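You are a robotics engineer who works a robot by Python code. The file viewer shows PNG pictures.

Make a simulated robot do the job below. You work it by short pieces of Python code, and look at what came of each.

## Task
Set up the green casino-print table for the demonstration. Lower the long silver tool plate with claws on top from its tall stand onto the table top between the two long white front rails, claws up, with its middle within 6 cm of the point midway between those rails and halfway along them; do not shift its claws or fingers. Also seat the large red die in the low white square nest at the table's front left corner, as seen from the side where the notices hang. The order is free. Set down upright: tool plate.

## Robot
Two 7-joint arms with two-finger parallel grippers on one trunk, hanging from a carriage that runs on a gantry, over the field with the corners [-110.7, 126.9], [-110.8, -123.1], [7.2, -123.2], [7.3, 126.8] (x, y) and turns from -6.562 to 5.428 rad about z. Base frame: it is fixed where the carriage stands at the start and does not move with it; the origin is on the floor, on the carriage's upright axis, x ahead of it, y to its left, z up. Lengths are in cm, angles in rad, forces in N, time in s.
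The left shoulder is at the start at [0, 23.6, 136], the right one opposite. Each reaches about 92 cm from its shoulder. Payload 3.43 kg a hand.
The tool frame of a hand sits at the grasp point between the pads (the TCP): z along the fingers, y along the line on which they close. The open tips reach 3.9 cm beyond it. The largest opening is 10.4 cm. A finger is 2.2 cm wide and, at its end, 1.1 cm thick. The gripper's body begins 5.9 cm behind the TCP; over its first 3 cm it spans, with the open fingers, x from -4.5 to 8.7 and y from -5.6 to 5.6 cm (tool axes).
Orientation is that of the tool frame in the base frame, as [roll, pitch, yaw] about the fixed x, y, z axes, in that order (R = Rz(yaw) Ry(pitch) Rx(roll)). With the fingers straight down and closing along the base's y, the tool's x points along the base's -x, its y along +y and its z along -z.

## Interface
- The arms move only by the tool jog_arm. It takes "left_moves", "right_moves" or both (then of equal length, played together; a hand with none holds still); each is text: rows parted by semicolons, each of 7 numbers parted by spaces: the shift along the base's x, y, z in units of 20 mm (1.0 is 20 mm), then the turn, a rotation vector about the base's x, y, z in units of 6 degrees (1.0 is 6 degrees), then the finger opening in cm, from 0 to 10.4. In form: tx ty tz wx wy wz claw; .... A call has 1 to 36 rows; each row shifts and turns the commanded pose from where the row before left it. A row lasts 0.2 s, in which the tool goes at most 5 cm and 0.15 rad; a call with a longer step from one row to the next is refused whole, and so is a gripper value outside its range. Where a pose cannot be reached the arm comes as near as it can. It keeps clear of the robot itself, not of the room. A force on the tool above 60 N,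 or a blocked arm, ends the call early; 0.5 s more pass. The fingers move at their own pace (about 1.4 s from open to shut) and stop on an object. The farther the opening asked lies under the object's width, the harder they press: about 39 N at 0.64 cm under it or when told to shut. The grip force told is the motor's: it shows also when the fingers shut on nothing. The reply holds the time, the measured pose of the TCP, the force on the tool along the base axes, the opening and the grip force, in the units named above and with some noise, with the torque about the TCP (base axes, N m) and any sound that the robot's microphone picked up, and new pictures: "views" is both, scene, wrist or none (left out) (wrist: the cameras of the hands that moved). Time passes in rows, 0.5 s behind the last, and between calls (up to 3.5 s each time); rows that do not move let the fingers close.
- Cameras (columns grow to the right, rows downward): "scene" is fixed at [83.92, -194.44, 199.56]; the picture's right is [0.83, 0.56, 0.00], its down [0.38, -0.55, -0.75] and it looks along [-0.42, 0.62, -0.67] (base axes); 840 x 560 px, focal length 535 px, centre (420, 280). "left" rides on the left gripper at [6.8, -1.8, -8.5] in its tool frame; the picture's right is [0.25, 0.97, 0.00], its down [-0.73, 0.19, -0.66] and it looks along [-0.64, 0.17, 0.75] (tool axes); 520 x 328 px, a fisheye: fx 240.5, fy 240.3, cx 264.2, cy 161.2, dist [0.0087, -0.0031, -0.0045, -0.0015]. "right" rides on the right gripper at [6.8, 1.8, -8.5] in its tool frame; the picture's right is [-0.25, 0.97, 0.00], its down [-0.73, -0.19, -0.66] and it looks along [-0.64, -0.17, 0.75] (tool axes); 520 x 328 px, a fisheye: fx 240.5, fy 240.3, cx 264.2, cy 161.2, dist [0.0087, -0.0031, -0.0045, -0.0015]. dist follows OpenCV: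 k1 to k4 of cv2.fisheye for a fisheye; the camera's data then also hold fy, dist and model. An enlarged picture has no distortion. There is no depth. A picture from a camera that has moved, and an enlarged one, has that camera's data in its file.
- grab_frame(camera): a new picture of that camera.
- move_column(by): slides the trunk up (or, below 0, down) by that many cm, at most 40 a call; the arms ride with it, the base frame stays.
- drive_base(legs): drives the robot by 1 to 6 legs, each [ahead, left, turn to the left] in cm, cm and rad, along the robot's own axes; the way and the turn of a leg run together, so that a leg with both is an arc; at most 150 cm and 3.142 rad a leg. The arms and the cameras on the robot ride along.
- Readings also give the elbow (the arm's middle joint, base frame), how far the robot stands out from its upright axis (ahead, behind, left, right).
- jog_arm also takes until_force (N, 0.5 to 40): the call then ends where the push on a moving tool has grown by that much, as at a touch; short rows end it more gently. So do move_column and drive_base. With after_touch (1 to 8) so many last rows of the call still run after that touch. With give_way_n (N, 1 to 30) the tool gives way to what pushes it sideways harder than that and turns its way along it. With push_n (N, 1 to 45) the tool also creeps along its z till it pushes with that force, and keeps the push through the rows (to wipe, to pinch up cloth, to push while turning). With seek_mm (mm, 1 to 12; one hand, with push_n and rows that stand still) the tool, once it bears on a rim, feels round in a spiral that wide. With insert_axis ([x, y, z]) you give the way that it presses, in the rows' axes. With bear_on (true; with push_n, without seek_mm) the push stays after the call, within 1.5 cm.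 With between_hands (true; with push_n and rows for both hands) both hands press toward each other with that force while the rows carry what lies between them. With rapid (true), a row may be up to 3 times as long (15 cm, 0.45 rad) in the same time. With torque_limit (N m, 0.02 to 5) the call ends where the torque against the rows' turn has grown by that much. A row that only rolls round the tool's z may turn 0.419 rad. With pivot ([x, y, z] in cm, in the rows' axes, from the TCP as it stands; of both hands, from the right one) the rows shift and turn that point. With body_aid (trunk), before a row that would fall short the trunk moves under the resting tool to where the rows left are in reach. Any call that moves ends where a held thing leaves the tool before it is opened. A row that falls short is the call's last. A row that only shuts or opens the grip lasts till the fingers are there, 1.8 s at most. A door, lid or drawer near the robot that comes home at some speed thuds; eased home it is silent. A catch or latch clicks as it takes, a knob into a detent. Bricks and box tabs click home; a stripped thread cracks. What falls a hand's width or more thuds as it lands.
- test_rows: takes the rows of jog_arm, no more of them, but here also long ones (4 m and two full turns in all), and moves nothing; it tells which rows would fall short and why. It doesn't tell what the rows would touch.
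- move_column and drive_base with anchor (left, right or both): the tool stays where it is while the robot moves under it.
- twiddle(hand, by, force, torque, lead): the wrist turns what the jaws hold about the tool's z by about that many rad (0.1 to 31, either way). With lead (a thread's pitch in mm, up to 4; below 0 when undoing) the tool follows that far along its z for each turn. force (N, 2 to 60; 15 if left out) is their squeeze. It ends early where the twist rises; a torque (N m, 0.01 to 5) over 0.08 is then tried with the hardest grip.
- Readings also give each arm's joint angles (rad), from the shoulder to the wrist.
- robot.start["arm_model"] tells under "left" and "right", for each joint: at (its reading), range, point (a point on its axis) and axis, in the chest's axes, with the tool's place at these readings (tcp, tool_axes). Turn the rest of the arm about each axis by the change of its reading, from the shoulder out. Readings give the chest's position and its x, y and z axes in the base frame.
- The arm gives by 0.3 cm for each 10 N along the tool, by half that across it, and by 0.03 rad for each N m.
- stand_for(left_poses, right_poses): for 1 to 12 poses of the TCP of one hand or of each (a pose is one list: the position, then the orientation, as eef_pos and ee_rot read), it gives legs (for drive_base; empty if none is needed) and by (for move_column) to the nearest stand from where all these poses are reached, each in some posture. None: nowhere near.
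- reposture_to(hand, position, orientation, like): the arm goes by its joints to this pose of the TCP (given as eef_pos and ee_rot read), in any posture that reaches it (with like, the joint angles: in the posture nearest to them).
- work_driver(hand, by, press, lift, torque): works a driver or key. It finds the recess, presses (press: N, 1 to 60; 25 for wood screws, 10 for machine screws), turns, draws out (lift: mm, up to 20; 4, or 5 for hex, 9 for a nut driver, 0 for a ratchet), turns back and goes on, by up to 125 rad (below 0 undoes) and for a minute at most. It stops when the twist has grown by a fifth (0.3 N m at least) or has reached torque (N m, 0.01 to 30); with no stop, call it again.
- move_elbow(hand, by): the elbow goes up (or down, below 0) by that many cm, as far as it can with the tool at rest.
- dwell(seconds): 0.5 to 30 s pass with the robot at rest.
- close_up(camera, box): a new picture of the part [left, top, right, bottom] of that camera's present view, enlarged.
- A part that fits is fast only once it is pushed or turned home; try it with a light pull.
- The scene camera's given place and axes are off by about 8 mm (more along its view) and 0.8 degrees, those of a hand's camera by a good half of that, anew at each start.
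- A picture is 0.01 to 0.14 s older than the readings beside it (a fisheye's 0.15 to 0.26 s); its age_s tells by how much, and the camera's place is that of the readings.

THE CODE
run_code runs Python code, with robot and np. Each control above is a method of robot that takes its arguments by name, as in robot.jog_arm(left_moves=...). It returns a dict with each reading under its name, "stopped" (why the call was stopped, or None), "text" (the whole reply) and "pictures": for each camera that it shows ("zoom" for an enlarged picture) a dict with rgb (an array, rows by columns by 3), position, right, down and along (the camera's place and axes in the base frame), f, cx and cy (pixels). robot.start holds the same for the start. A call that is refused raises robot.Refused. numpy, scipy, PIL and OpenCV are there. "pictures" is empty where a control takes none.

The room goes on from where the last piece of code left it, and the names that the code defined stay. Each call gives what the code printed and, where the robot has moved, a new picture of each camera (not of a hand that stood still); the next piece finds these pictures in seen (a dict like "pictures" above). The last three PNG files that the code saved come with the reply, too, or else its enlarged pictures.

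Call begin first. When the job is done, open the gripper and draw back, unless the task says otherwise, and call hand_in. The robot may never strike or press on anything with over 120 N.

Request:
begin()

```text
The code runs in /workdir/runs/start0.
time_s: 0.0
left_eef_pos: [61.0, 43.25, 107.63]
left_ee_rot: [-3.14, 0.0, 3.141]
left_contact_force: [0.1, -0.4, -0.8]
left_torque: [0.0, 0.0, -0.03]
left_gripper_width: 10.4
left_grip_force: 0.0
left_joint angles: [0.312, 0.953, -0.11, 1.108, 2.119, 2.55, 1.806]
left_elbow: [26.18, 32.03, 118.67]
right_eef_pos: [42.57, -40.99, 112.56]
right_ee_rot: [-3.141, -0.001, 3.141]
right_contact_force: [-0.9, -0.3, 0.1]
right_torque: [-0.01, -0.01, -0.02]
right_gripper_width: 10.38
right_grip_force: 0.0
right_joint angles: [0.391, -0.358, 1.623, 0.794, 1.847, 2.861, 1.457]
right_elbow: [10.14, -27.68, 119.63]
trunk travel left (down, up): [-37.3, 26.7]
robot x, y, heading: [0.34, -0.1, 0.002]
stands out: [66.6, 13.4, 49.9, 47.7]
chest position: [-0.06, -0.01, 135.9]
chest axes: [[1.0, 0.0, 0.0], [0.0, 1.0, 0.0], [0.0, 0.0, 1.0]]
at 0 s; pictures: scene, right, left
```

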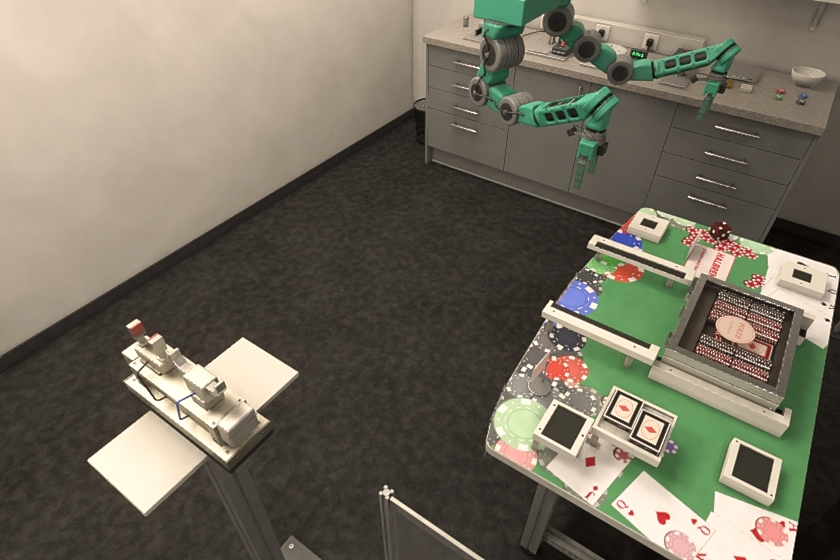

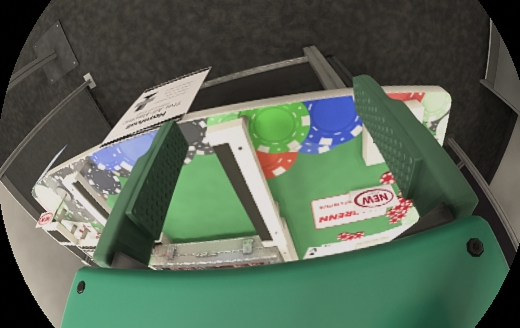

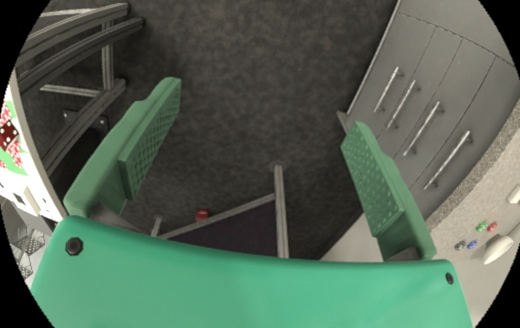

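```python
import numpy as np, json
from PIL import Image
print(robot.start.keys())
print(robot.start['arm_model'])
for k,v in robot.start['pictures'].items():
    print(k, {a:(b if a!='rgb' else b.shape) for a,b in v.items()})
r=robot.close_up(camera='scene', box=[80,300,320,520])
r2=robot.close_up(camera='scene', box=[480,190,840,560])
print(r['text'])
```

```text
dict_keys(['stopped', 'text', 'time_s', 'left_eef_pos', 'left_ee_rot', 'left_contact_force', 'left_torque', 'left_gripper_width', 'left_grip_force', 'left_joint angles', 'left_elbow', 'right_eef_pos', 'right_ee_rot', 'right_contact_force', 'right_torque', 'right_gripper_width', 'right_grip_force', 'right_joint angles', 'right_elbow', 'trunk travel left (down, up)', 'robot x, y, heading', 'stands out', 'chest position', 'chest axes', 'pictures', 'arm_model'])
{'left': {'at': [0.31241, 0.95365, -0.11065, 1.10898, 2.1197, 2.54993, 1.80642], 'range': [[-1.8675, 1.8675], [-1.15192, 2.16421], [-0.45379, 1.65806], [0.03491, 2.56563], [-2.86234, 2.86234], [-2.86234, 2.86234], [-3.00197, 3.00197]], 'point': [[0.0, 23.59, 10.28], [0.0, 23.59, 0.0], [12.55, 27.64, -9.36], [26.41, 32.12, -17.31], [38.39, 35.99, -16.31], [61.01, 43.29, -6.79], [61.01, 43.28, -13.79]], 'axis': [[0.0, 0.0, 1.0], [0.3073, -0.9516, 0.0], [0.3073, -0.9516, 0.0], [0.3073, -0.9516, 0.0], [-0.8833, -0.2852, -0.372], [-0.8421, 0.2028, 0.4997], [-0.0002, 0.0015, 1.0]], 'slides': [False, False, False, False, False, False, False], 'tcp': [61.01, 43.26, -28.24], 'tool_axes': [[-1.0, -0.0002, -0.0002], [-0.0002, 1.0, -0.0014], [0.0002, -0.0015, -1.0]]}, 'right': {'at': [0.39043, -0.35709, 1.62403, 0.79378, 1.84726, 2.8599, 1.457], 'range': [[-1.8675, 1.8675], [-1.15192, 2.16421], [-0.45379, 1.65806], [0.03491, 2.56563], [-2.86234, 2.86234], [-2.86234,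 2.86234], [-3.00197, 3.00197]], 'point': [[0.0, -23.59, 10.28], [0.0, -23.59, 0.0], [-5.23, -21.44, -15.15], [10.08, -27.74, -16.41], [21.54, -32.46, -14.05], [42.44, -41.06, -2.0], [42.45, -41.05, -9.0]], 'axis': [[0.0, 0.0, -1.0], [-0.3805, -0.9248, 0.0], [-0.3805, -0.9248, 0.0], [-0.3805, -0.9248, 0.0], [0.816, -0.3358, 0.4705], [0.8606, -0.0985, -0.4997], [0.0005, 0.0001, -1.0]], 'slides': [False, False, False, False, False, False, False], 'tcp': [42.45, -41.05, -23.45], 'tool_axes': [[-1.0, 0.0002, -0.0005], [0.0002, 1.0, 0.0001], [0.0005, 0.0001, -1.0]]}}
scene {'position': array([  83.92, -194.44,  199.56]), 'right': array([0.8253, 0.5647, 0.    ]), 'down': array([ 0.3763, -0.5499, -0.7457]), 'along': array([-0.4211,  0.6154, -0.6663]), 'f': 534.9, 'cx': 420.0, 'cy': 280.0, 'age_s': 0.024, 'rgb': (560, 840, 3)}
right {'position': array([ 35.7 , -39.23, 121.01]), 'right': array([2.529e-01, 9.675e-01, 1.000e-04]), 'down': array([ 0.7288, -0.1906,  0.6577]), 'along': array([ 0.6363, -0.1662, -0.7533]), 'f': 240.5, 'cx': 264.2, 'cy': 161.2, 'fy': 240.3, 'dist': array([ 0.0087, -0.0031, -0.0045, -0.0015]), 'model': 'fisheye', 'age_s': 0.182, 'rgb': (328, 520, 3)}
left {'position': array([ 54.23,  41.58, 116.25]), 'right': array([-0.2538,  0.9672, -0.0016]), 'down': array([0.7286, 0.1921, 0.6575]), 'along': array([ 0.6363,  0.1657, -0.7535]), 'f': 240.5, 'cx': 264.2, 'cy': 161.2, 'fy': 240.3, 'dist': array([ 0.0087, -0.0031, -0.0045, -0.0015]), 'model': 'fisheye', 'age_s': 0.166, 'rgb': (328, 520, 3)}
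2.55 times; it has an f, cx and cy of its own
at 0 s; pictures: 002_zoom.png, 003_zoom.png
```

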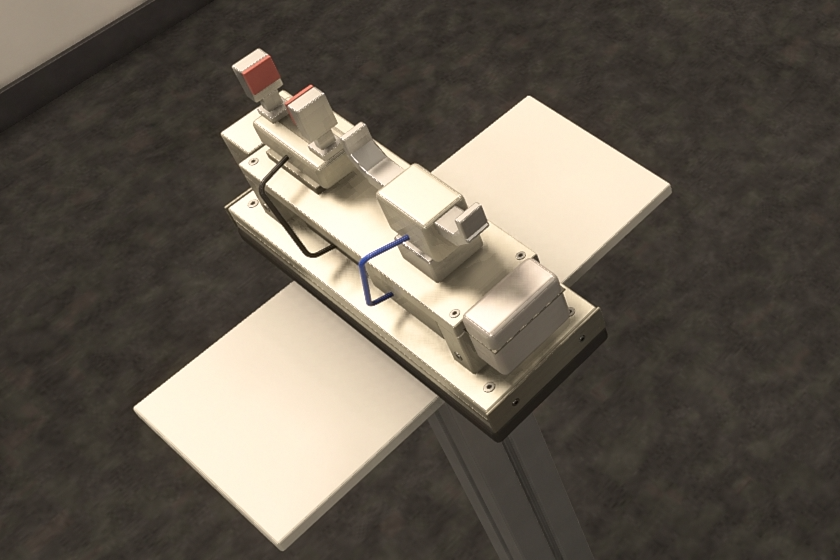

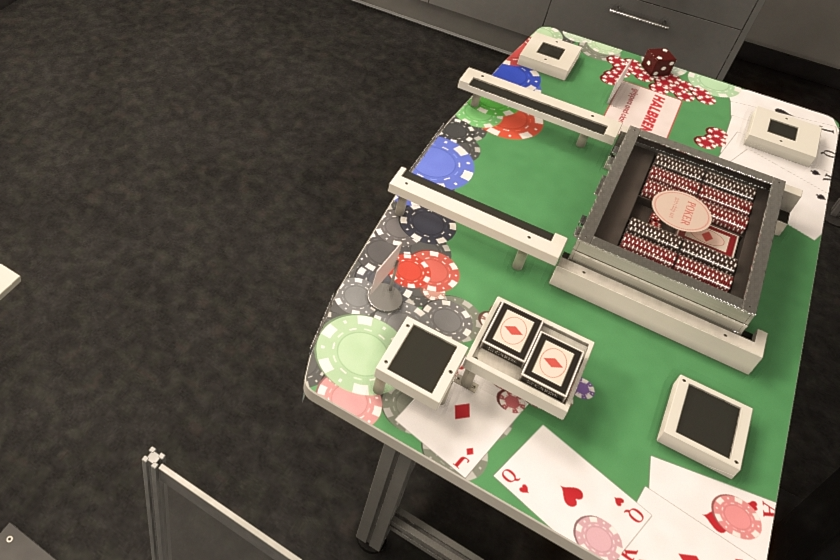

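```python
import cv2
from scipy.spatial.transform import Rotation as Rot
def ray(p,u,v):
    if p.get('model')=='fisheye':
        K=np.array([[p['f'],0,p['cx']],[0,p['fy'],p['cy']],[0,0,1.]])
        x=(u-p['cx'])/p['f']; y=(v-p['cy'])/p['fy']
        td=np.hypot(x,y); k=p['dist']; th=td
        for _ in range(20):
            th=td/(1+k[0]*th**2+k[1]*th**4+k[2]*th**6+k[3]*th**8)
        if td<1e-9: d=np.array([0,0,1.])
        else: d=np.array([np.sin(th)*x/td,np.sin(th)*y/td,np.cos(th)])
    else:
        d=np.array([(u-p['cx'])/p['f'],(v-p['cy'])/p.get('fy',p['f']),1.])
    w=d[0]*np.array(p['right'])+d[1]*np.array(p['down'])+d[2]*np.array(p['along'])
    return np.array(p['position'],float), w/np.linalg.norm(w)
def proj(p,X):
    X=np.array(X,float)-p['position']
    c=np.array([X@p['right'],X@p['down'],X@p['along']])
    if p.get('model')=='fisheye':
        r=np.hypot(c[0],c[1]); th=np.arctan2(r,c[2]); k=p['dist']
        td=th*(1+k[0]*th**2+k[1]*th**4+k[2]*th**6+k[3]*th**8)
        return np.array([p['cx']+p['f']*td*c[0]/r,p['cy']+p['fy']*td*c[1]/r])
    return np.array([p['cx']+p['f']*c[0]/c[2],p['cy']+p.get('fy',p['f'])*c[1]/c[2]])
def onz(p,u,v,z):
    o,d=ray(p,u,v); return o+d*(z-o[2])/d[2]
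def tri(*obs):
    A=np.zeros((3,3));b=np.zeros(3);R=[]
    for p,u,v in obs:
        o,d=ray(p,u,v);M=np.eye(3)-np.outer(d,d);A+=M;b+=M@o;R.append((o,M))
    X=np.linalg.solve(A,b)
    return X.round(2),[round(float(np.linalg.norm(M@(X-o))),2) for o,M in R]
np.set_printoptions(precision=3,suppress=True)
S0=robot.start['pictures']['scene'];R0=robot.start['pictures']['right'];L0=robot.start['pictures']['left']
a=robot.close_up(camera='scene', box=[590,190,790,320])['pictures']['zoom']
b=robot.close_up(camera='right', box=[100,40,460,280])['pictures']['zoom']
c=robot.close_up(camera='scene', box=[490,280,690,480])['pictures']['zoom']
print(a.keys(), b['rgb'].shape,b['f'],b['cx'],b['cy'],b['along'])
```

```text
dict_keys(['position', 'right', 'down', 'along', 'f', 'cx', 'cy', 'age_s', 'rgb']) (520, 520, 3) 245.7 223.4 262.1 [ 0.636 -0.166 -0.753]
at 0 s; pictures: 004_zoom.png, 005_zoom.png, 006_zoom.png
```

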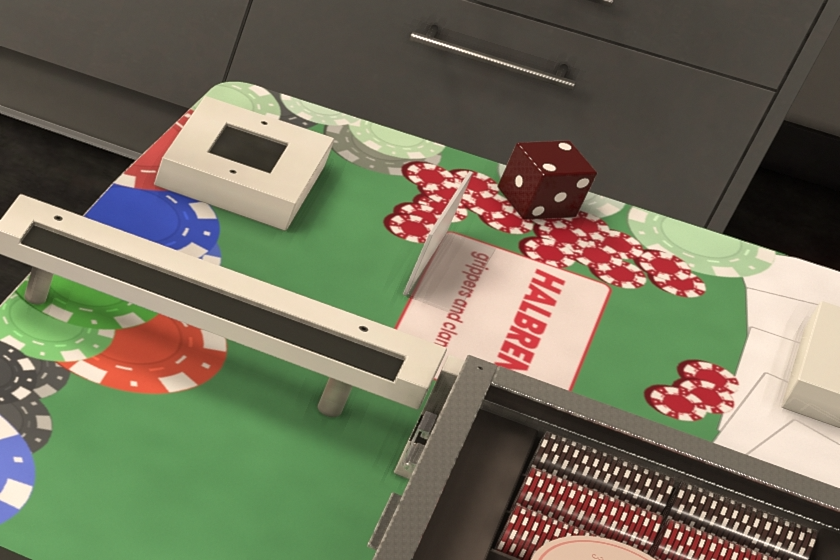

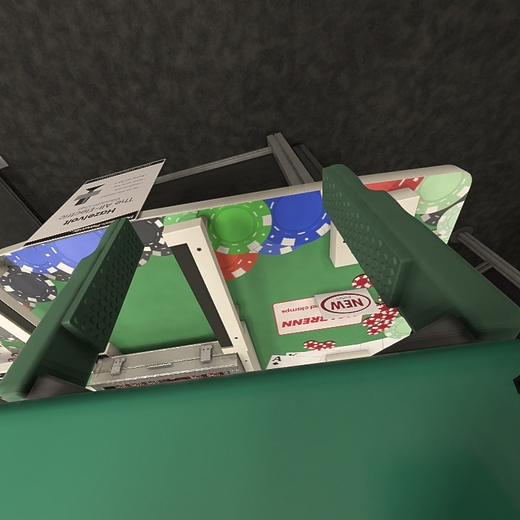

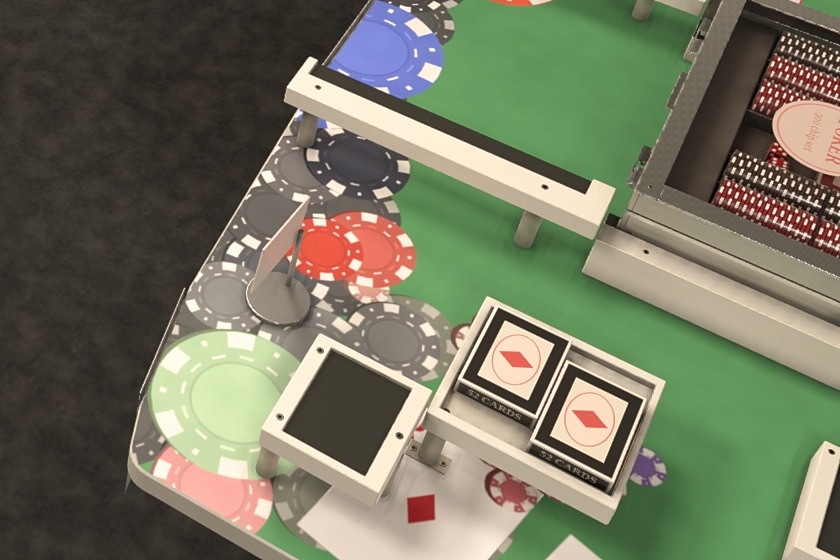

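```python
print('rail corner',tri((a,20,195),(b,200,217)))
print('blue chip',tri((a,135,222),(b,297,213)))
print('rail screw',tri((a,59,218),(b,199,249)))
for z in (70,75,80,85):
    print(z,'die',onz(a,548,205,z),'nest',onz(a,247,148,z+3),'tab corner FL',onz(a,215,80,z),'FR',onz(c,128,475,z))
for z in (90,100,110,120):
    print(z,'plate',onz(S0,195,410,z),onz(S0,124,381,z),onz(S0,232,460,z),onz(S0,269,422,z))
```

```text
rail corner (array([ 51.31, -46.09,  93.48]), [0.52, 0.52])
blue chip (array([ 58.46, -32.72,  85.54]), [0.05, 0.05])
rail screw (array([ 55.34, -47.78,  94.14]), [0.12, 0.12])
70 die [86.554 14.173 70.   ] nest [60.707  2.614 73.   ] tab corner FL [53.901 17.314 70.   ] FR [  55.163 -121.195   70.   ]
75 die [86.453  6.122 75.   ] nest [61.624 -5.171 78.   ] tab corner FL [55.059  9.142 75.   ] FR [  56.273 -124.021   75.   ]
80 die [86.351 -1.929 80.   ] nest [ 62.541 -12.956  83.   ] tab corner FL [56.218  0.97  80.   ] FR [  57.383 -126.848   80.   ]
85 die [86.249 -9.98  85.   ] nest [ 63.458 -20.741  88.   ] tab corner FL [57.376 -7.202 85.   ] FR [  58.493 -129.675   85.   ]
90 plate [  -3.569 -162.87    90.   ] [ -25.592 -167.416   90.   ] [  14.1   -166.743   90.   ] [  13.668 -155.141   90.   ]
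100 plate [   4.416 -165.751  100.   ] [ -15.596 -169.883  100.   ] [  20.472 -169.271  100.   ] [  20.08  -158.728  100.   ]
110 plate [  12.402 -168.633  110.   ] [  -5.6   -172.349  110.   ] [  26.845 -171.799  110.   ] [  26.492 -162.315  110.   ]
120 plate [  20.387 -171.514  120.   ] [   4.395 -174.816  120.   ] [  33.218 -174.327  120.   ] [  32.904 -165.902  120.   ]
at 0 s; pictures: none, as the robot has not moved
```

```python
d=robot.close_up(camera='left', box=[120,130,340,280])['pictures']['zoom']
e=robot.close_up(camera='scene', box=[240,400,560,560])['pictures']['zoom']
f=robot.close_up(camera='scene', box=[420,0,840,220])['pictures']['zoom']
```

```text
at 0 s; pictures: 007_zoom.png, 008_zoom.png, 009_zoom.png
```

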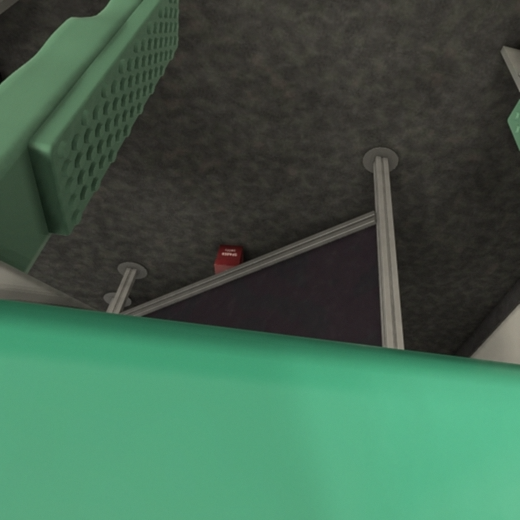

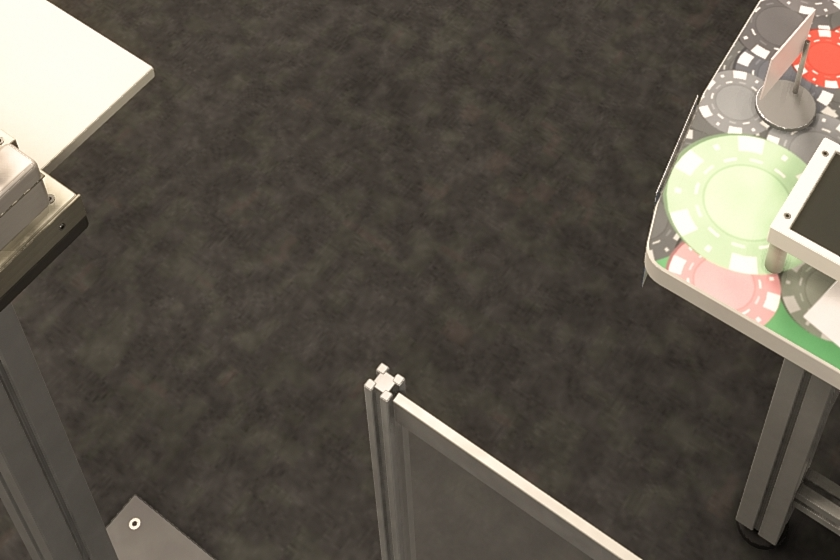

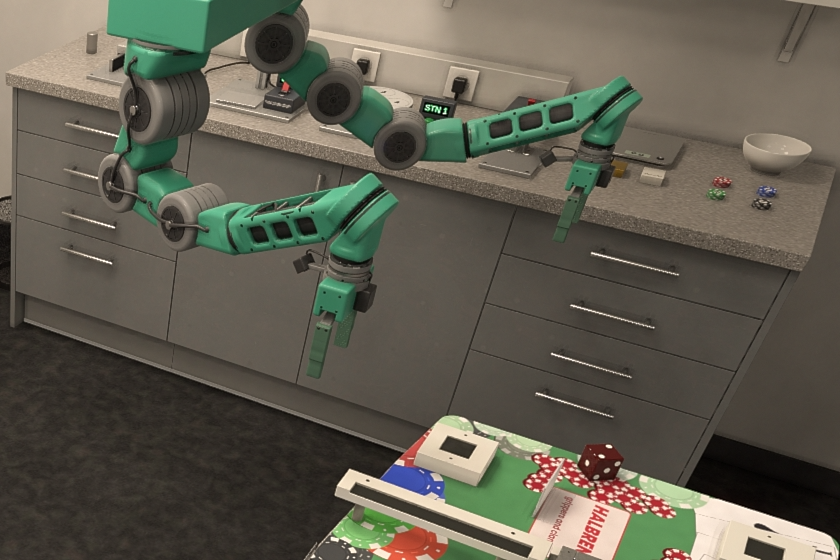

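```python
ST=dict(robot.start)
def upd(r):
    global ST
    for k,v in r.items():
        if k not in('pictures','text','arm_model'): ST[k]=v
    return r
def show(r=None):
    s=ST
    for h in('left','right'):
        print(h,np.round(s[h+'_eef_pos'],2),np.round(s[h+'_ee_rot'],3),'F',s[h+'_contact_force'],'T',s[h+'_torque'],'w',s[h+'_gripper_width'],'g',s[h+'_grip_force'],'q',s[h+'_joint angles'],'el',s[h+'_elbow'])
    print('base',s['robot x, y, heading'],'trunk',s['trunk travel left (down, up)'],'chest',s['chest position'],'stopped',s['stopped'],'t',s['time_s'])
def RM(h): return Rot.from_euler('xyz',ST[h+'_ee_rot'])
def P(h): return np.array(ST[h+'_eef_pos'],float)
def grab(c): 
    r=robot.grab_frame(camera=c); return r['pictures'][c]
def zoom(c,box): return robot.close_up(camera=c,box=list(box))['pictures']['zoom']
r=upd(robot.move_column(by=18)); print(r['text'])
r=upd(robot.drive_base(legs=[[0,-50,0]])); print(r['text'])
```

```text
time_s: 2.8
left_eef_pos: [61.02, 43.16, 125.67]
left_ee_rot: [-3.14, 0.0, 3.141]
left_contact_force: [-0.1, 1.1, -0.1]
left_torque: [0.04, -0.02, 0.02]
left_gripper_width: 10.4
left_grip_force: 0.0
left_joint angles: [0.312, 0.949, -0.105, 1.108, 2.117, 2.553, 1.805]
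left_elbow: [26.4, 31.94, 136.68]
right_eef_pos: [42.27, -41.09, 130.45]
right_ee_rot: [-3.141, -0.001, 3.141]
right_contact_force: [0.6, -0.7, -0.1]
right_torque: [-0.02, 0.04, -0.02]
right_gripper_width: 10.38
right_grip_force: 0.1
right_joint angles: [0.389, -0.356, 1.621, 0.796, 1.841, 2.866, 1.452]
right_elbow: [10.15, -27.9, 137.38]
trunk travel left (down, up): [-55.3, 8.7]
robot x, y, heading: [0.34, -0.1, 0.002]
stands out: [66.6, 13.4, 49.8, 47.6]
chest position: [0.01, 0.08, 153.82]
chest axes: [[1.0, 0.0, 0.0001], [0.0, 1.0, 0.0], [-0.0001, 0.0, 1.0]]
time_s: 6.0
left_eef_pos: [60.76, -5.46, 125.71]
left_ee_rot: [-3.139, 0.001, -3.127]
left_contact_force: [0.2, -0.7, 0.0]
left_torque: [-0.01, 0.0, 0.02]
left_gripper_width: 10.4
left_grip_force: 0.1
left_joint angles: [0.312, 0.949, -0.105, 1.108, 2.115, 2.555, 1.803]
left_elbow: [26.5, -16.81, 136.67]
right_eef_pos: [43.38, -90.06, 130.48]
right_ee_rot: [-3.141, 0.0, -3.128]
right_contact_force: [0.2, 0.4, -0.4]
right_torque: [-0.01, 0.01, 0.0]
right_gripper_width: 10.38
right_grip_force: 0.1
right_joint angles: [0.389, -0.356, 1.623, 0.796, 1.841, 2.868, 1.45]
right_elbow: [10.68, -76.97, 137.33]
trunk travel left (down, up): [-55.2, 8.8]
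robot x, y, heading: [0.15, -49.73, 0.014]
stands out: [66.6, 13.4, 49.8, 47.6]
chest position: [0.44, -49.47, 153.91]
chest axes: [[0.9999, 0.0135, 0.0], [-0.0135, 0.9999, -0.0001], [0.0, 0.0001, 1.0]]
at 6 s; pictures: scene, right, left
```

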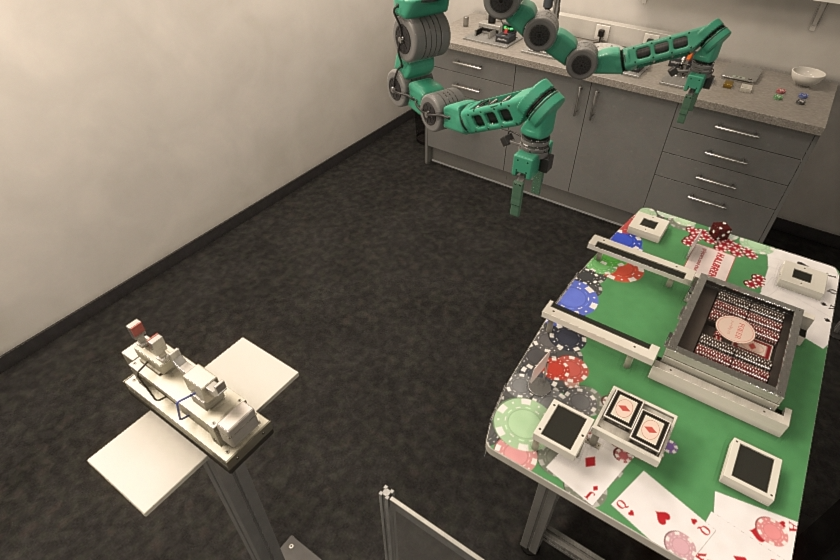

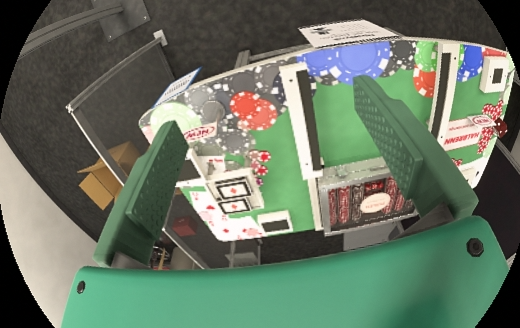

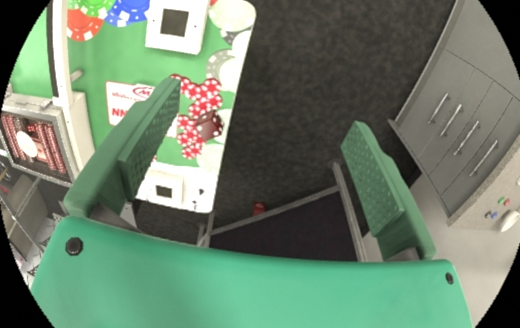

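```python
L1=seen['left'];R1=seen['right'];S1=seen['scene']
l1a=zoom('left',[140,0,260,160])
r1a=zoom('right',[260,20,460,220])
r1b=zoom('right',[420,30,520,160])
for p in (l1a,r1a,r1b): print(p['position'],p['along'],p['f'],p['cx'],p['cy'])
```

```text
[ 53.9   -7.41 134.34] [ 0.634  0.174 -0.754] 586.2 466.2 522.7
[ 36.51 -88.14 139.01] [ 0.637 -0.158 -0.754] 401.4 7.6 379.2
[ 36.51 -88.14 139.01] [ 0.637 -0.158 -0.754] 243.1 -1.6 521.3
at 6 s; pictures: 013_zoom.png, 014_zoom.png, 015_zoom.png
```

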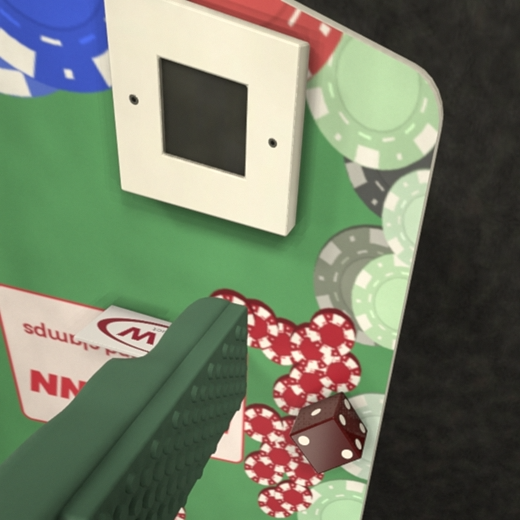

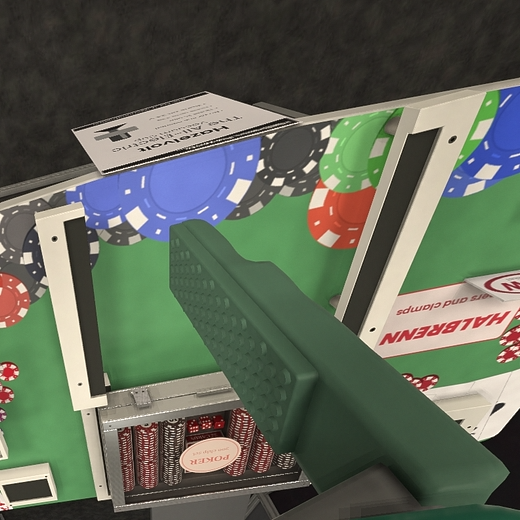

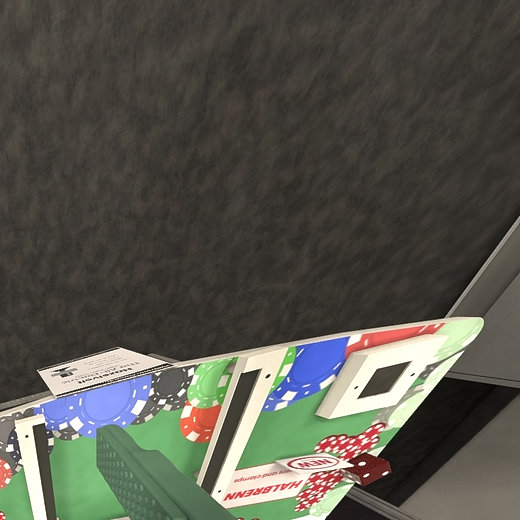

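```python
print('screw-',tri((l1a,134,99),(a,233,171)))
print('screw+',tri((l1a,273,143),(a,264,122)))
for n,p,q in [('--',(159,56),(210,151)),('-+',(247,83),(225,124)),('++',(245,177),(288,144)),('+-',(164,153),(274,173))]:
    print(n,tri((l1a,*p),(a,*q)))
print('die 1 pip',tri((l1a,316,412),(a,519,181)))
print('die top pips',tri((l1a,303,440),(a,549,167)),tri((l1a,346,455),(a,565,146)))
print('railL screws',tri((r1a,453,139),(a,59,218),(b,199,249)),tri((r1a,372,329),(a,363,328)))
print('railR screws',tri((r1a,54,238),(c,318,87)),tri((r1a,80,382),(c,544,187)))
```

```text
screw- (array([ 63.58, -26.43,  89.12]), [0.11, 0.11])
screw+ (array([ 63.63, -17.89,  89.09]), [0.09, 0.09])
-- (array([ 61.03, -24.75,  89.14]), [0.22, 0.22])
-+ (array([ 60.91, -19.68,  88.86]), [0.12, 0.12])
++ (array([ 66.19, -19.66,  88.89]), [0.11, 0.11])
+- (array([ 66.3 , -24.79,  89.06]), [0.26, 0.26])
die 1 pip (array([ 83.5 , -13.21,  88.33]), [0.01, 0.01])
die top pips (array([ 85.09, -13.72,  90.73]), [0.01, 0.01]) (array([85.58, -9.87, 90.77]), [0.07, 0.07])
railL screws (array([ 55.15, -47.73,  94.06]), [0.36, 0.29, 0.13]) (array([ 78.14, -47.45,  93.62]), [0.18, 0.18])
railR screws (array([ 55.14, -87.21,  94.36]), [0.2, 0.2]) (array([ 77.8 , -87.12,  93.99]), [0.12, 0.12])
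at 6 s; pictures: none, as the robot has not moved
```

```python
print('counter',onz(S0,425,40,90),onz(S0,828,130,90),onz(S0,427,163,0))
print('post top',tri((S1,386,492),(R1,70,108)))
def down(yaw,pitch=0):
    # fingers down, camera looks toward heading yaw; pitch>0 tilts fingers forward
    return Rot.from_euler('z',yaw)*Rot.from_euler('y',-pitch)*Rot.from_matrix(np.array([[-1,0,0],[0,1,0],[0,0,-1.]]))
def pose(p,R): return [float(x) for x in p]+[float(x) for x in R.as_euler('xyz')]
ps=[pose([85.3,-11.8,91.5],down(np.radians(38))),pose([85.3,-11.8,105],down(np.radians(38))),pose([63.6,-22.2,93],down(0)),pose([63.6,-22.2,105],down(0))]
print(robot.stand_for(right_poses=ps)['text'])
print(robot.stand_for(left_poses=ps)['text'])
```

```text
counter [-108.378   92.048   90.   ] [108.574  93.208  90.   ] [-111.443  100.254    0.   ]
post top (array([  45.74, -151.79,   86.16]), [0.07, 0.07])
legs: [[7.05, 30.43, 0.0], [0.0, 0.0, 1.571]]
by: -20.0
legs: [[6.84, 15.43, 0.0], [0.0, 0.0, -1.047]]
by: -20.0
at 6 s; pictures: scene
```

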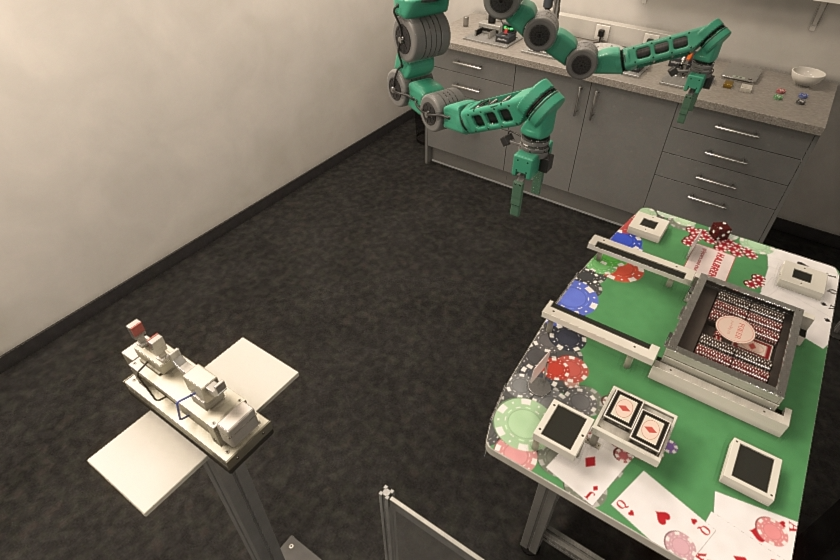

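```python
def drive_to(x,y,th=None,**kw):
    bx,by,bt=ST['robot x, y, heading']
    d=np.array([x-bx,y-by]); c,s=np.cos(bt),np.sin(bt)
    legs=[]
    if np.linalg.norm(d)>0.2: legs.append([float(c*d[0]+s*d[1]),float(-s*d[0]+c*d[1]),0.0])
    if th is not None and abs(th-bt)>0.004: legs.append([0.0,0.0,float(th-bt)])
    r=upd(robot.drive_base(legs=legs,**kw)); return r
def rows_between(p0,R0_,p1,R1_,claw,step=3.0,astep=0.1,n=None):
    dp=np.array(p1,float)-p0; rv=(R1_*R0_.inv()).as_rotvec()
    if n is None: n=int(max(1,np.ceil(np.linalg.norm(dp)/step),np.ceil(np.linalg.norm(rv)/astep)))
    row=np.r_[dp/n/2.0, np.degrees(rv)/n/6.0, claw]
    return [row]*n
def txt(rows): return '; '.join(' '.join('%.5f'%x for x in r) for r in rows)
CLAW={'left':10.4,'right':10.4}
def goto(h,p,R=None,claw=None,step=3.0,astep=0.1,test=False,hold=0,**kw):
    if claw is None: claw=CLAW[h]
    if R is None: R=RM(h)
    rows=rows_between(P(h),RM(h),p,R,claw,step,astep)+[np.r_[np.zeros(6),claw]]*hold
    if test:
        r=robot.test_rows(**{h+'_moves':txt(rows[:36])}); print(r['text']); return r
    CLAW[h]=claw
    for i in range(0,len(rows),36):
        r=upd(robot.jog_arm(**{h+'_moves':txt(rows[i:i+36])},**kw))
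        if r['stopped']: print('STOPPED',r['stopped']); break
    e=P(h)-p; ea=(RM(h)*R.inv()).as_rotvec()
    print(h,'at',P(h),'err',e.round(2),'aerr',ea.round(3),'F',ST[h+'_contact_force'],'w',ST[h+'_gripper_width'])
    return r
r=drive_to(6.5,-19,1.25); print(r['text'])
```

```text
time_s: 10.9
left_eef_pos: [-13.01, 52.13, 125.75]
left_ee_rot: [-3.14, 0.002, -1.917]
left_contact_force: [-0.2, -0.3, 0.1]
left_torque: [0.02, -0.01, 0.01]
left_gripper_width: 10.4
left_grip_force: 0.0
left_joint angles: [0.312, 0.949, -0.105, 1.108, 2.117, 2.555, 1.803]
left_elbow: [-14.17, 15.83, 136.49]
right_eef_pos: [59.92, 6.02, 130.38]
right_ee_rot: [-3.141, 0.0, -1.917]
right_contact_force: [-0.1, 0.5, -0.6]
right_torque: [0.0, -0.01, 0.01]
right_gripper_width: 10.38
right_grip_force: 0.1
right_joint angles: [0.389, -0.356, 1.625, 0.792, 1.84, 2.868, 1.45]
right_elbow: [36.45, -19.92, 137.27]
trunk travel left (down, up): [-55.2, 8.8]
robot x, y, heading: [6.61, -19.76, 1.225]
stands out: [66.6, 13.4, 49.9, 47.6]
chest position: [6.84, -19.92, 153.96]
chest axes: [[0.3409, 0.9401, 0.0], [-0.9401, 0.3409, 0.0003], [0.0003, -0.0001, 1.0]]
at 11 s; pictures: scene, right, left
```

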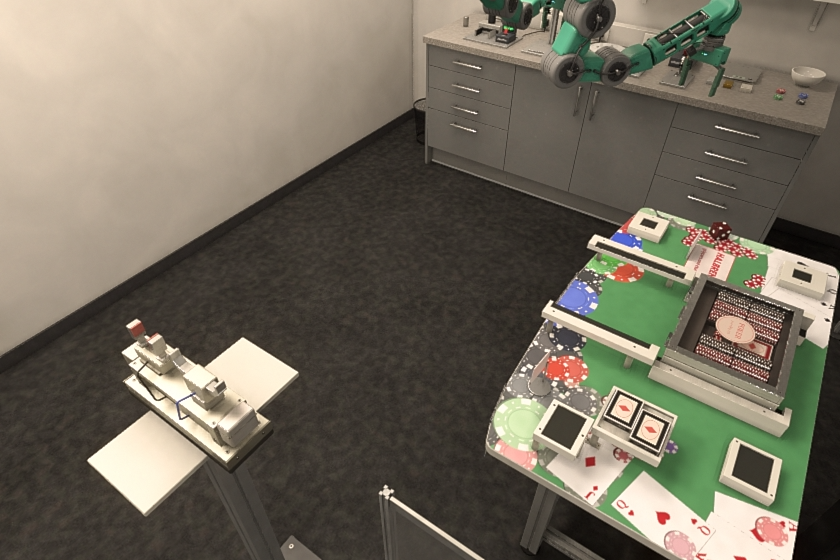

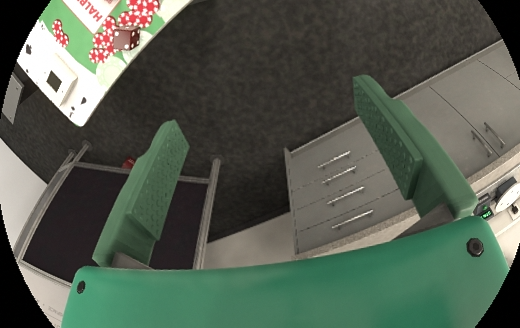

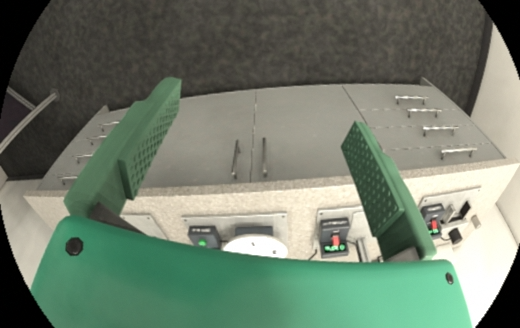

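```python
goto('right',[66,-22,128],down(0),test=True)
goto('right',[66,-22,128],down(0))
r=upd(robot.move_column(by=-20)); show()
R2=grab('right')
```

```text
right hand would fall short: row 2, 4 (row 2: joint 3, 6 at its end (1 is at the shoulder); short by 1.2 cm and 0.052 rad; the last pose is in reach with the trunk moved by 5.0 cm; with body_aid the robot looks for a place from which the rows are in reach)
right at [ 60.32   3.81 130.32] err [-5.68 25.81  2.32] aerr [ 0.    -0.001  1.125] F [0.8, 0.0, 0.0] w 10.38
left [-12.98  52.08 105.81] [-3.14   0.    -1.917] F [0.4, 0.2, 0.2] T [-0.04, -0.03, 0.03] w 10.4 g 0.2 q [0.312, 0.951, -0.11, 1.114, 2.114, 2.559, 1.799] el [-14.17, 15.88, 116.38]
right [ 60.28   3.91 110.32] [-3.141  0.    -2.015] F [-0.5, -0.6, -0.5] T [0.0, -0.02, 0.04] w 10.38 g 0.0 q [0.429, -0.436, 1.656, 0.845, 1.831, 2.876, 1.499] el [35.9, -21.13, 117.12]
base [6.61, -19.76, 1.225] trunk [-35.2, 28.8] chest [6.93, -20.09, 133.91] stopped None t 14.4
at 14 s; pictures: scene, right, left
```

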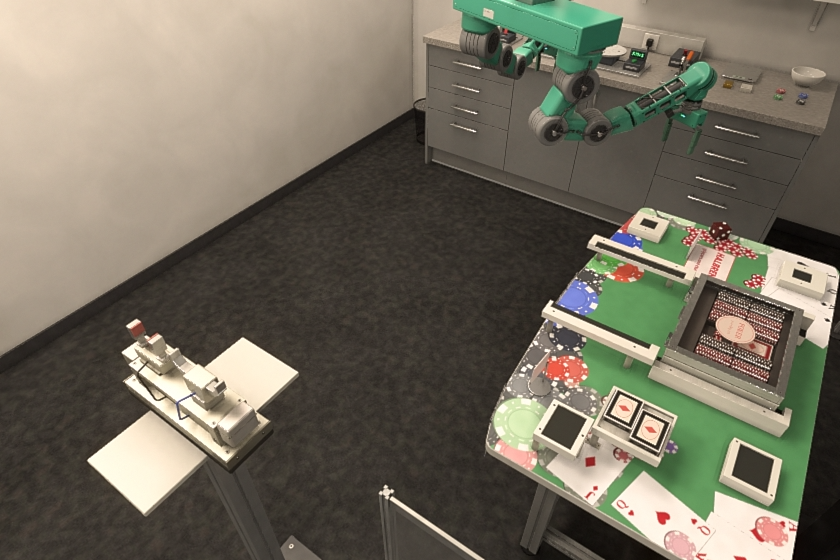

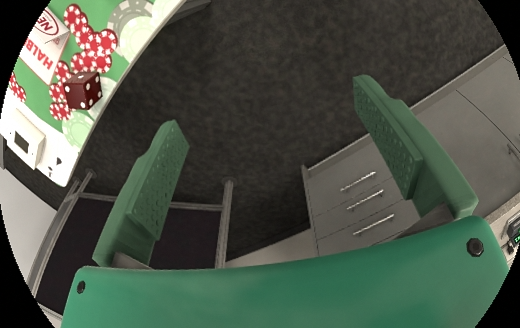

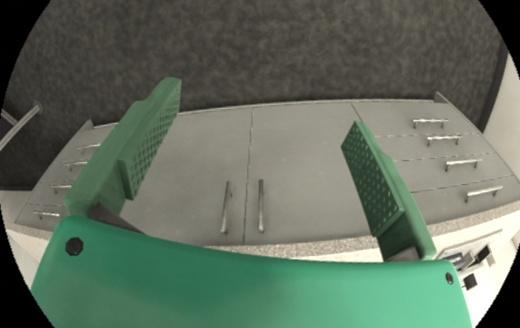

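```python
from scipy.optimize import least_squares
AM=robot.start['arm_model']
def fk_chest(h,q):
    m=AM[h]; Rr=np.eye(3); t=np.zeros(3); pts=[]
    for i in range(7):
        ax=np.array(m['axis'][i]);ax=ax/np.linalg.norm(ax); pt=np.array(m['point'][i])
        pts.append(Rr@pt+t)
        Ri=Rot.from_rotvec(ax*(q[i]-m['at'][i])).as_matrix()
        t=Rr@(pt-Ri@pt)+t; Rr=Rr@Ri
    return Rr@np.array(m['tcp'])+t, Rr@np.array(m['tool_axes']).T, np.array(pts)
def chest():
    return np.array(ST['chest position'],float), np.array(ST['chest axes']).T
def mkchest(x,y,z,th): return np.array([x,y,z],float), Rot.from_euler('z',th).as_matrix()
def fk(h,q,ch=None):
    c,Rc=ch or chest(); p,Rm,pts=fk_chest(h,q)
    return Rc@p+c, Rc@Rm, pts@Rc.T+c
def ik(h,p,R,q0=None,ch=None,w=0.02):
    rg=np.array(AM[h]['range']); 
    if q0 is None: q0=ST[h+'_joint angles']
    q0=np.clip(q0,rg[:,0]+1e-3,rg[:,1]-1e-3); Rm=R.as_matrix(); mid=rg.mean(1); hw=(rg[:,1]-rg[:,0])/2
    def f(q):
        pp,RR,_=fk(h,q,ch)
        return np.r_[(pp-p),30*Rot.from_matrix(RR@Rm.T).as_rotvec(),w*((q-mid)/hw)**3]
    s=least_squares(f,q0,bounds=(rg[:,0],rg[:,1]),max_nfev=100)
    e=np.linalg.norm(s.fun[:6]); marg=np.minimum(s.x-rg[:,0],rg[:,1]-s.x)
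    return s.x,round(e,2),round(marg.min(),2)
for h in('left','right'):
    p,Rm,pts=fk(h,ST[h+'_joint angles']); print(p,P(h),Rot.from_matrix(Rm@RM(h).as_matrix().T).as_rotvec())
for cz in (134,140,146):
  for tgt,yaw in [([66,-22,108],0),([63.6,-22.2,93],0),([85.3,-11.8,91.5],.66),([85.3,-11.8,105],.66),([75,-18,108],.3)]:
    q,e,m=ik('right',np.array(tgt),down(yaw),ch=mkchest(6.9,-20,cz,1.225)); print(cz,tgt,q,e,m)
```

```text
[-12.943  51.907 105.722] [-12.98  52.08 105.81] [-0.001 -0.001 -0.002]
[ 60.363   3.708 110.331] [ 60.28   3.91 110.32] [ 0.001 -0.001  0.001]
134 [66, -22, 108] [ 1.064 -0.836  1.658  1.241  1.845  2.862  2.006] 0.09 0.0
134 [63.6, -22.2, 93] [ 1.059 -0.487  0.636  1.793  2.135  2.528  2.301] 0.0 0.33
134 [85.3, -11.8, 91.5] [0.945 0.413 0.389 0.929 2.396 2.149 2.016] 0.0 0.47
134 [85.3, -11.8, 105] [0.945 0.321 0.965 0.617 2.197 2.448 1.817] 0.0 0.41
134 [75, -18, 108] [ 1.011 -0.282  1.442  0.889  1.889  2.815  1.803] 0.0 0.05
140 [66, -22, 108] [ 1.064 -0.684  1.28   1.433  1.952  2.745  2.113] 0.0 0.12
140 [63.6, -22.2, 93] [ 1.059 -0.31   0.239  1.906  2.285  2.323  2.452] 0.0 0.54
140 [85.3, -11.8, 91.5] [0.945 0.506 0.157 0.942 2.501 1.96  2.121] 0.0 0.36
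140 [85.3, -11.8, 105] [0.945 0.327 0.744 0.766 2.286 2.322 1.906] 0.0 0.54
140 [75, -18, 108] [ 1.011 -0.284  1.24   1.015  2.082  2.594  1.997] 0.0 0.27
146 [66, -22, 108] [ 1.064 -0.554  0.943  1.568  2.108  2.562  2.269] 0.0 0.3
146 [63.6, -22.2, 93] [ 1.059 -0.274  0.139  1.819  2.438  2.077  2.604] 0.0 0.4
146 [85.3, -11.8, 91.5] [0.945 0.577 0.09  0.76  2.618 1.714 2.239] 0.0 0.24
146 [85.3, -11.8, 105] [0.945 0.381 0.486 0.883 2.377 2.18  1.998] 0.0 0.49
146 [75, -18, 108] [ 1.011 -0.251  1.029  1.106  2.225  2.409  2.139] 0.0 0.45
at 14 s; pictures: none, as the robot has not moved
```

```python
class Short(Exception): pass
def go(h,p,R=None,tol=1.0,**kw):
    if R is None: R=RM(h)
    r=goto(h,np.array(p,float),R,**kw)
    if r['stopped'] or np.linalg.norm(P(h)-p)>tol or (RM(h)*R.inv()).magnitude()>0.05:
        print(r['text']); raise Short()
    return r
r=upd(robot.move_column(by=8))
go('right',[68,-2,110],down(1.0))
go('right',[68,-23,106],down(0))
R2=grab('right'); show()
```

```text
right at [ 68.21  -2.08 110.02] err [ 0.21 -0.08  0.02] aerr [ 0.003 -0.003  0.004] F [0.7, 0.2, 0.1] w 10.38
right at [ 68.15 -23.1  105.93] err [ 0.15 -0.1  -0.07] aerr [ 0.002  0.006 -0.003] F [-0.5, 0.8, -0.5] w 10.38
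left [-13.02  52.14 113.71] [-3.14   0.    -1.917] F [0.2, -0.4, 0.9] T [-0.02, 0.0, 0.01] w 10.4 g 0.0 q [0.312, 0.993, -0.206, 1.154, 2.138, 2.525, 1.826] el [-14.26, 15.65, 125.23]
right [ 68.15 -23.1  105.93] [ 3.14  -0.006  3.139] F [-0.5, 0.8, -0.5] T [-0.01, 0.0, -0.01] w 10.38 g 0.0 q [1.101, -0.572, 1.127, 1.389, 2.131, 2.536, 2.253] el [32.06, -27.59, 117.58]
base [6.61, -19.76, 1.225] trunk [-43.6, 20.4] chest [6.9, -19.87, 142.54] stopped None t 20.7
at 21 s; pictures: scene, right, left
```

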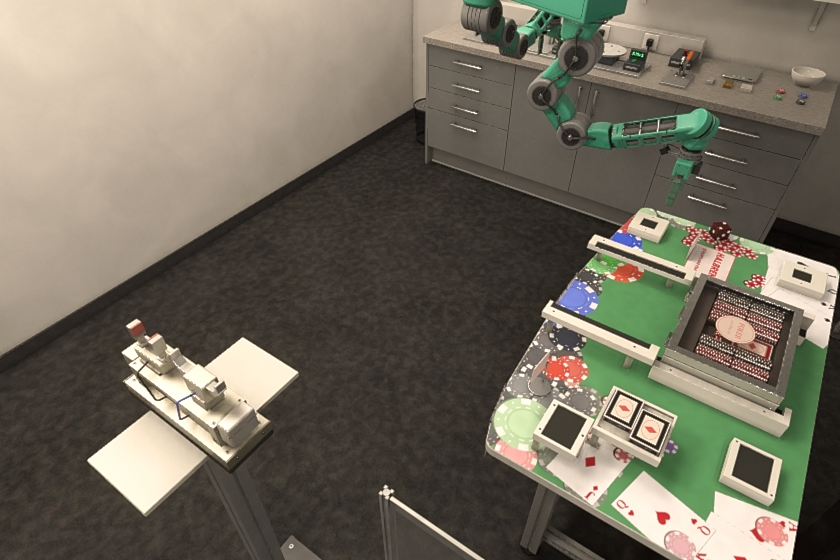

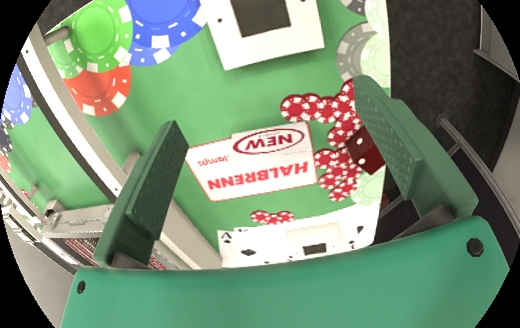

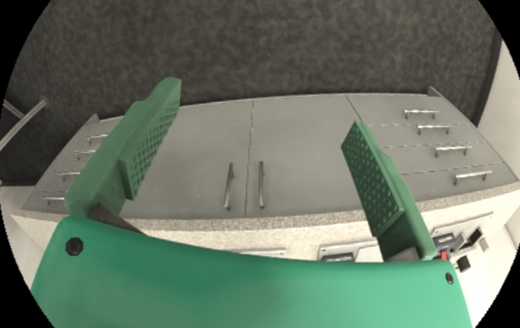

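```python
signA=zoom('right',[180,80,400,220])
go('right',[61,-22.2,99],down(0))
robot.dwell(seconds=0.5)
nA=zoom('right',[170,10,350,190])
go('right',[64,-22.2,96],down(0))
robot.dwell(seconds=0.5)
nB=zoom('right',[160,0,360,200])
```

```text
right at [ 60.86 -22.12  99.04] err [-0.14  0.08  0.04] aerr [-0.008 -0.006 -0.001] F [-0.3, 0.1, 0.3] w 10.38
right at [ 63.74 -22.39  96.  ] err [-0.26 -0.19  0.  ] aerr [ 0.001  0.004 -0.002] F [0.4, 0.2, 0.5] w 10.38
at 24 s; pictures: scene, right, 031_zoom.png, 034_zoom.png, 037_zoom.png
```

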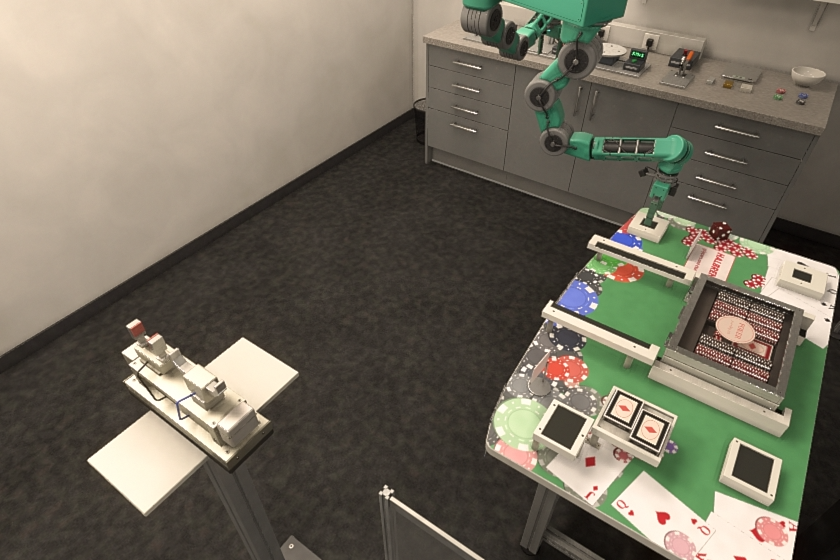

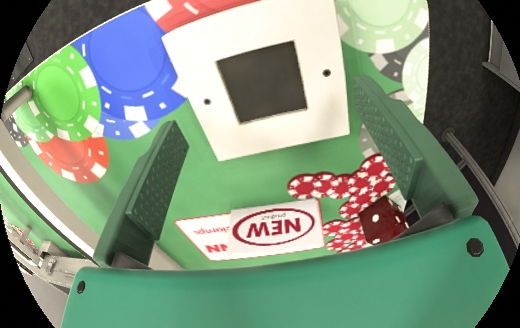

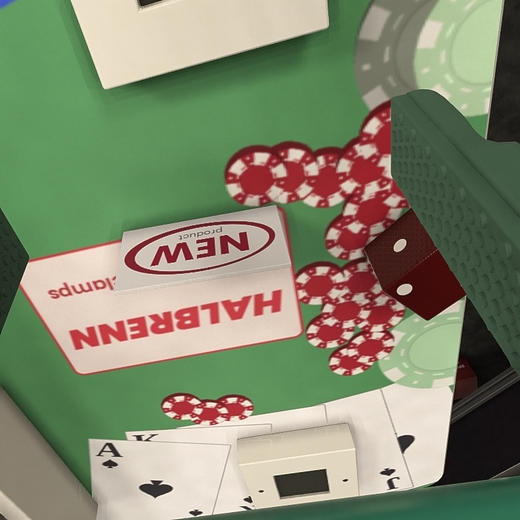

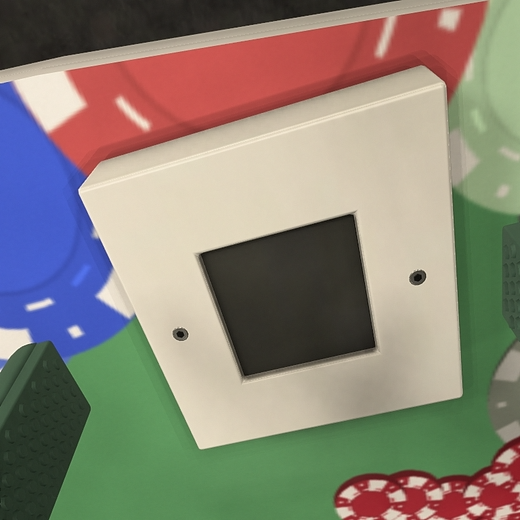

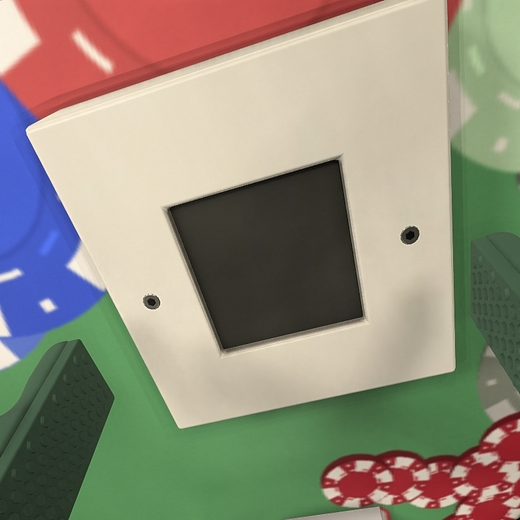

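```python
def enh(p,name,g=0.45,sc=2,box=None,lo=0,hi=255):
    im=p['rgb'].astype(float)
    if box is not None: im=im[box[1]:box[3],box[0]:box[2]]
    im=np.clip((im-lo)/(hi-lo),0,1)**g*255
    Image.fromarray(im.astype(np.uint8)).resize((int(im.shape[1]*sc),int(im.shape[0]*sc)),Image.BICUBIC).save(name)
go('right',[62,-27,97],down(0.5))
robot.dwell(seconds=0.5)
nC=zoom('right',[190,20,370,200])
enh(nB,'nB.png',g=0.8,lo=10,hi=100)
enh(nC,'nC.png',g=0.8,lo=10,hi=100)
enh(nA,'nA.png',g=0.8,lo=10,hi=100)
```

```text
right at [ 62.16 -26.9   97.13] err [0.16 0.1  0.13] aerr [0.005 0.001 0.006] F [0.0, 0.0, -0.1] w 10.38
at 26 s; pictures: scene, right, nB.png, nC.png, nA.png
```

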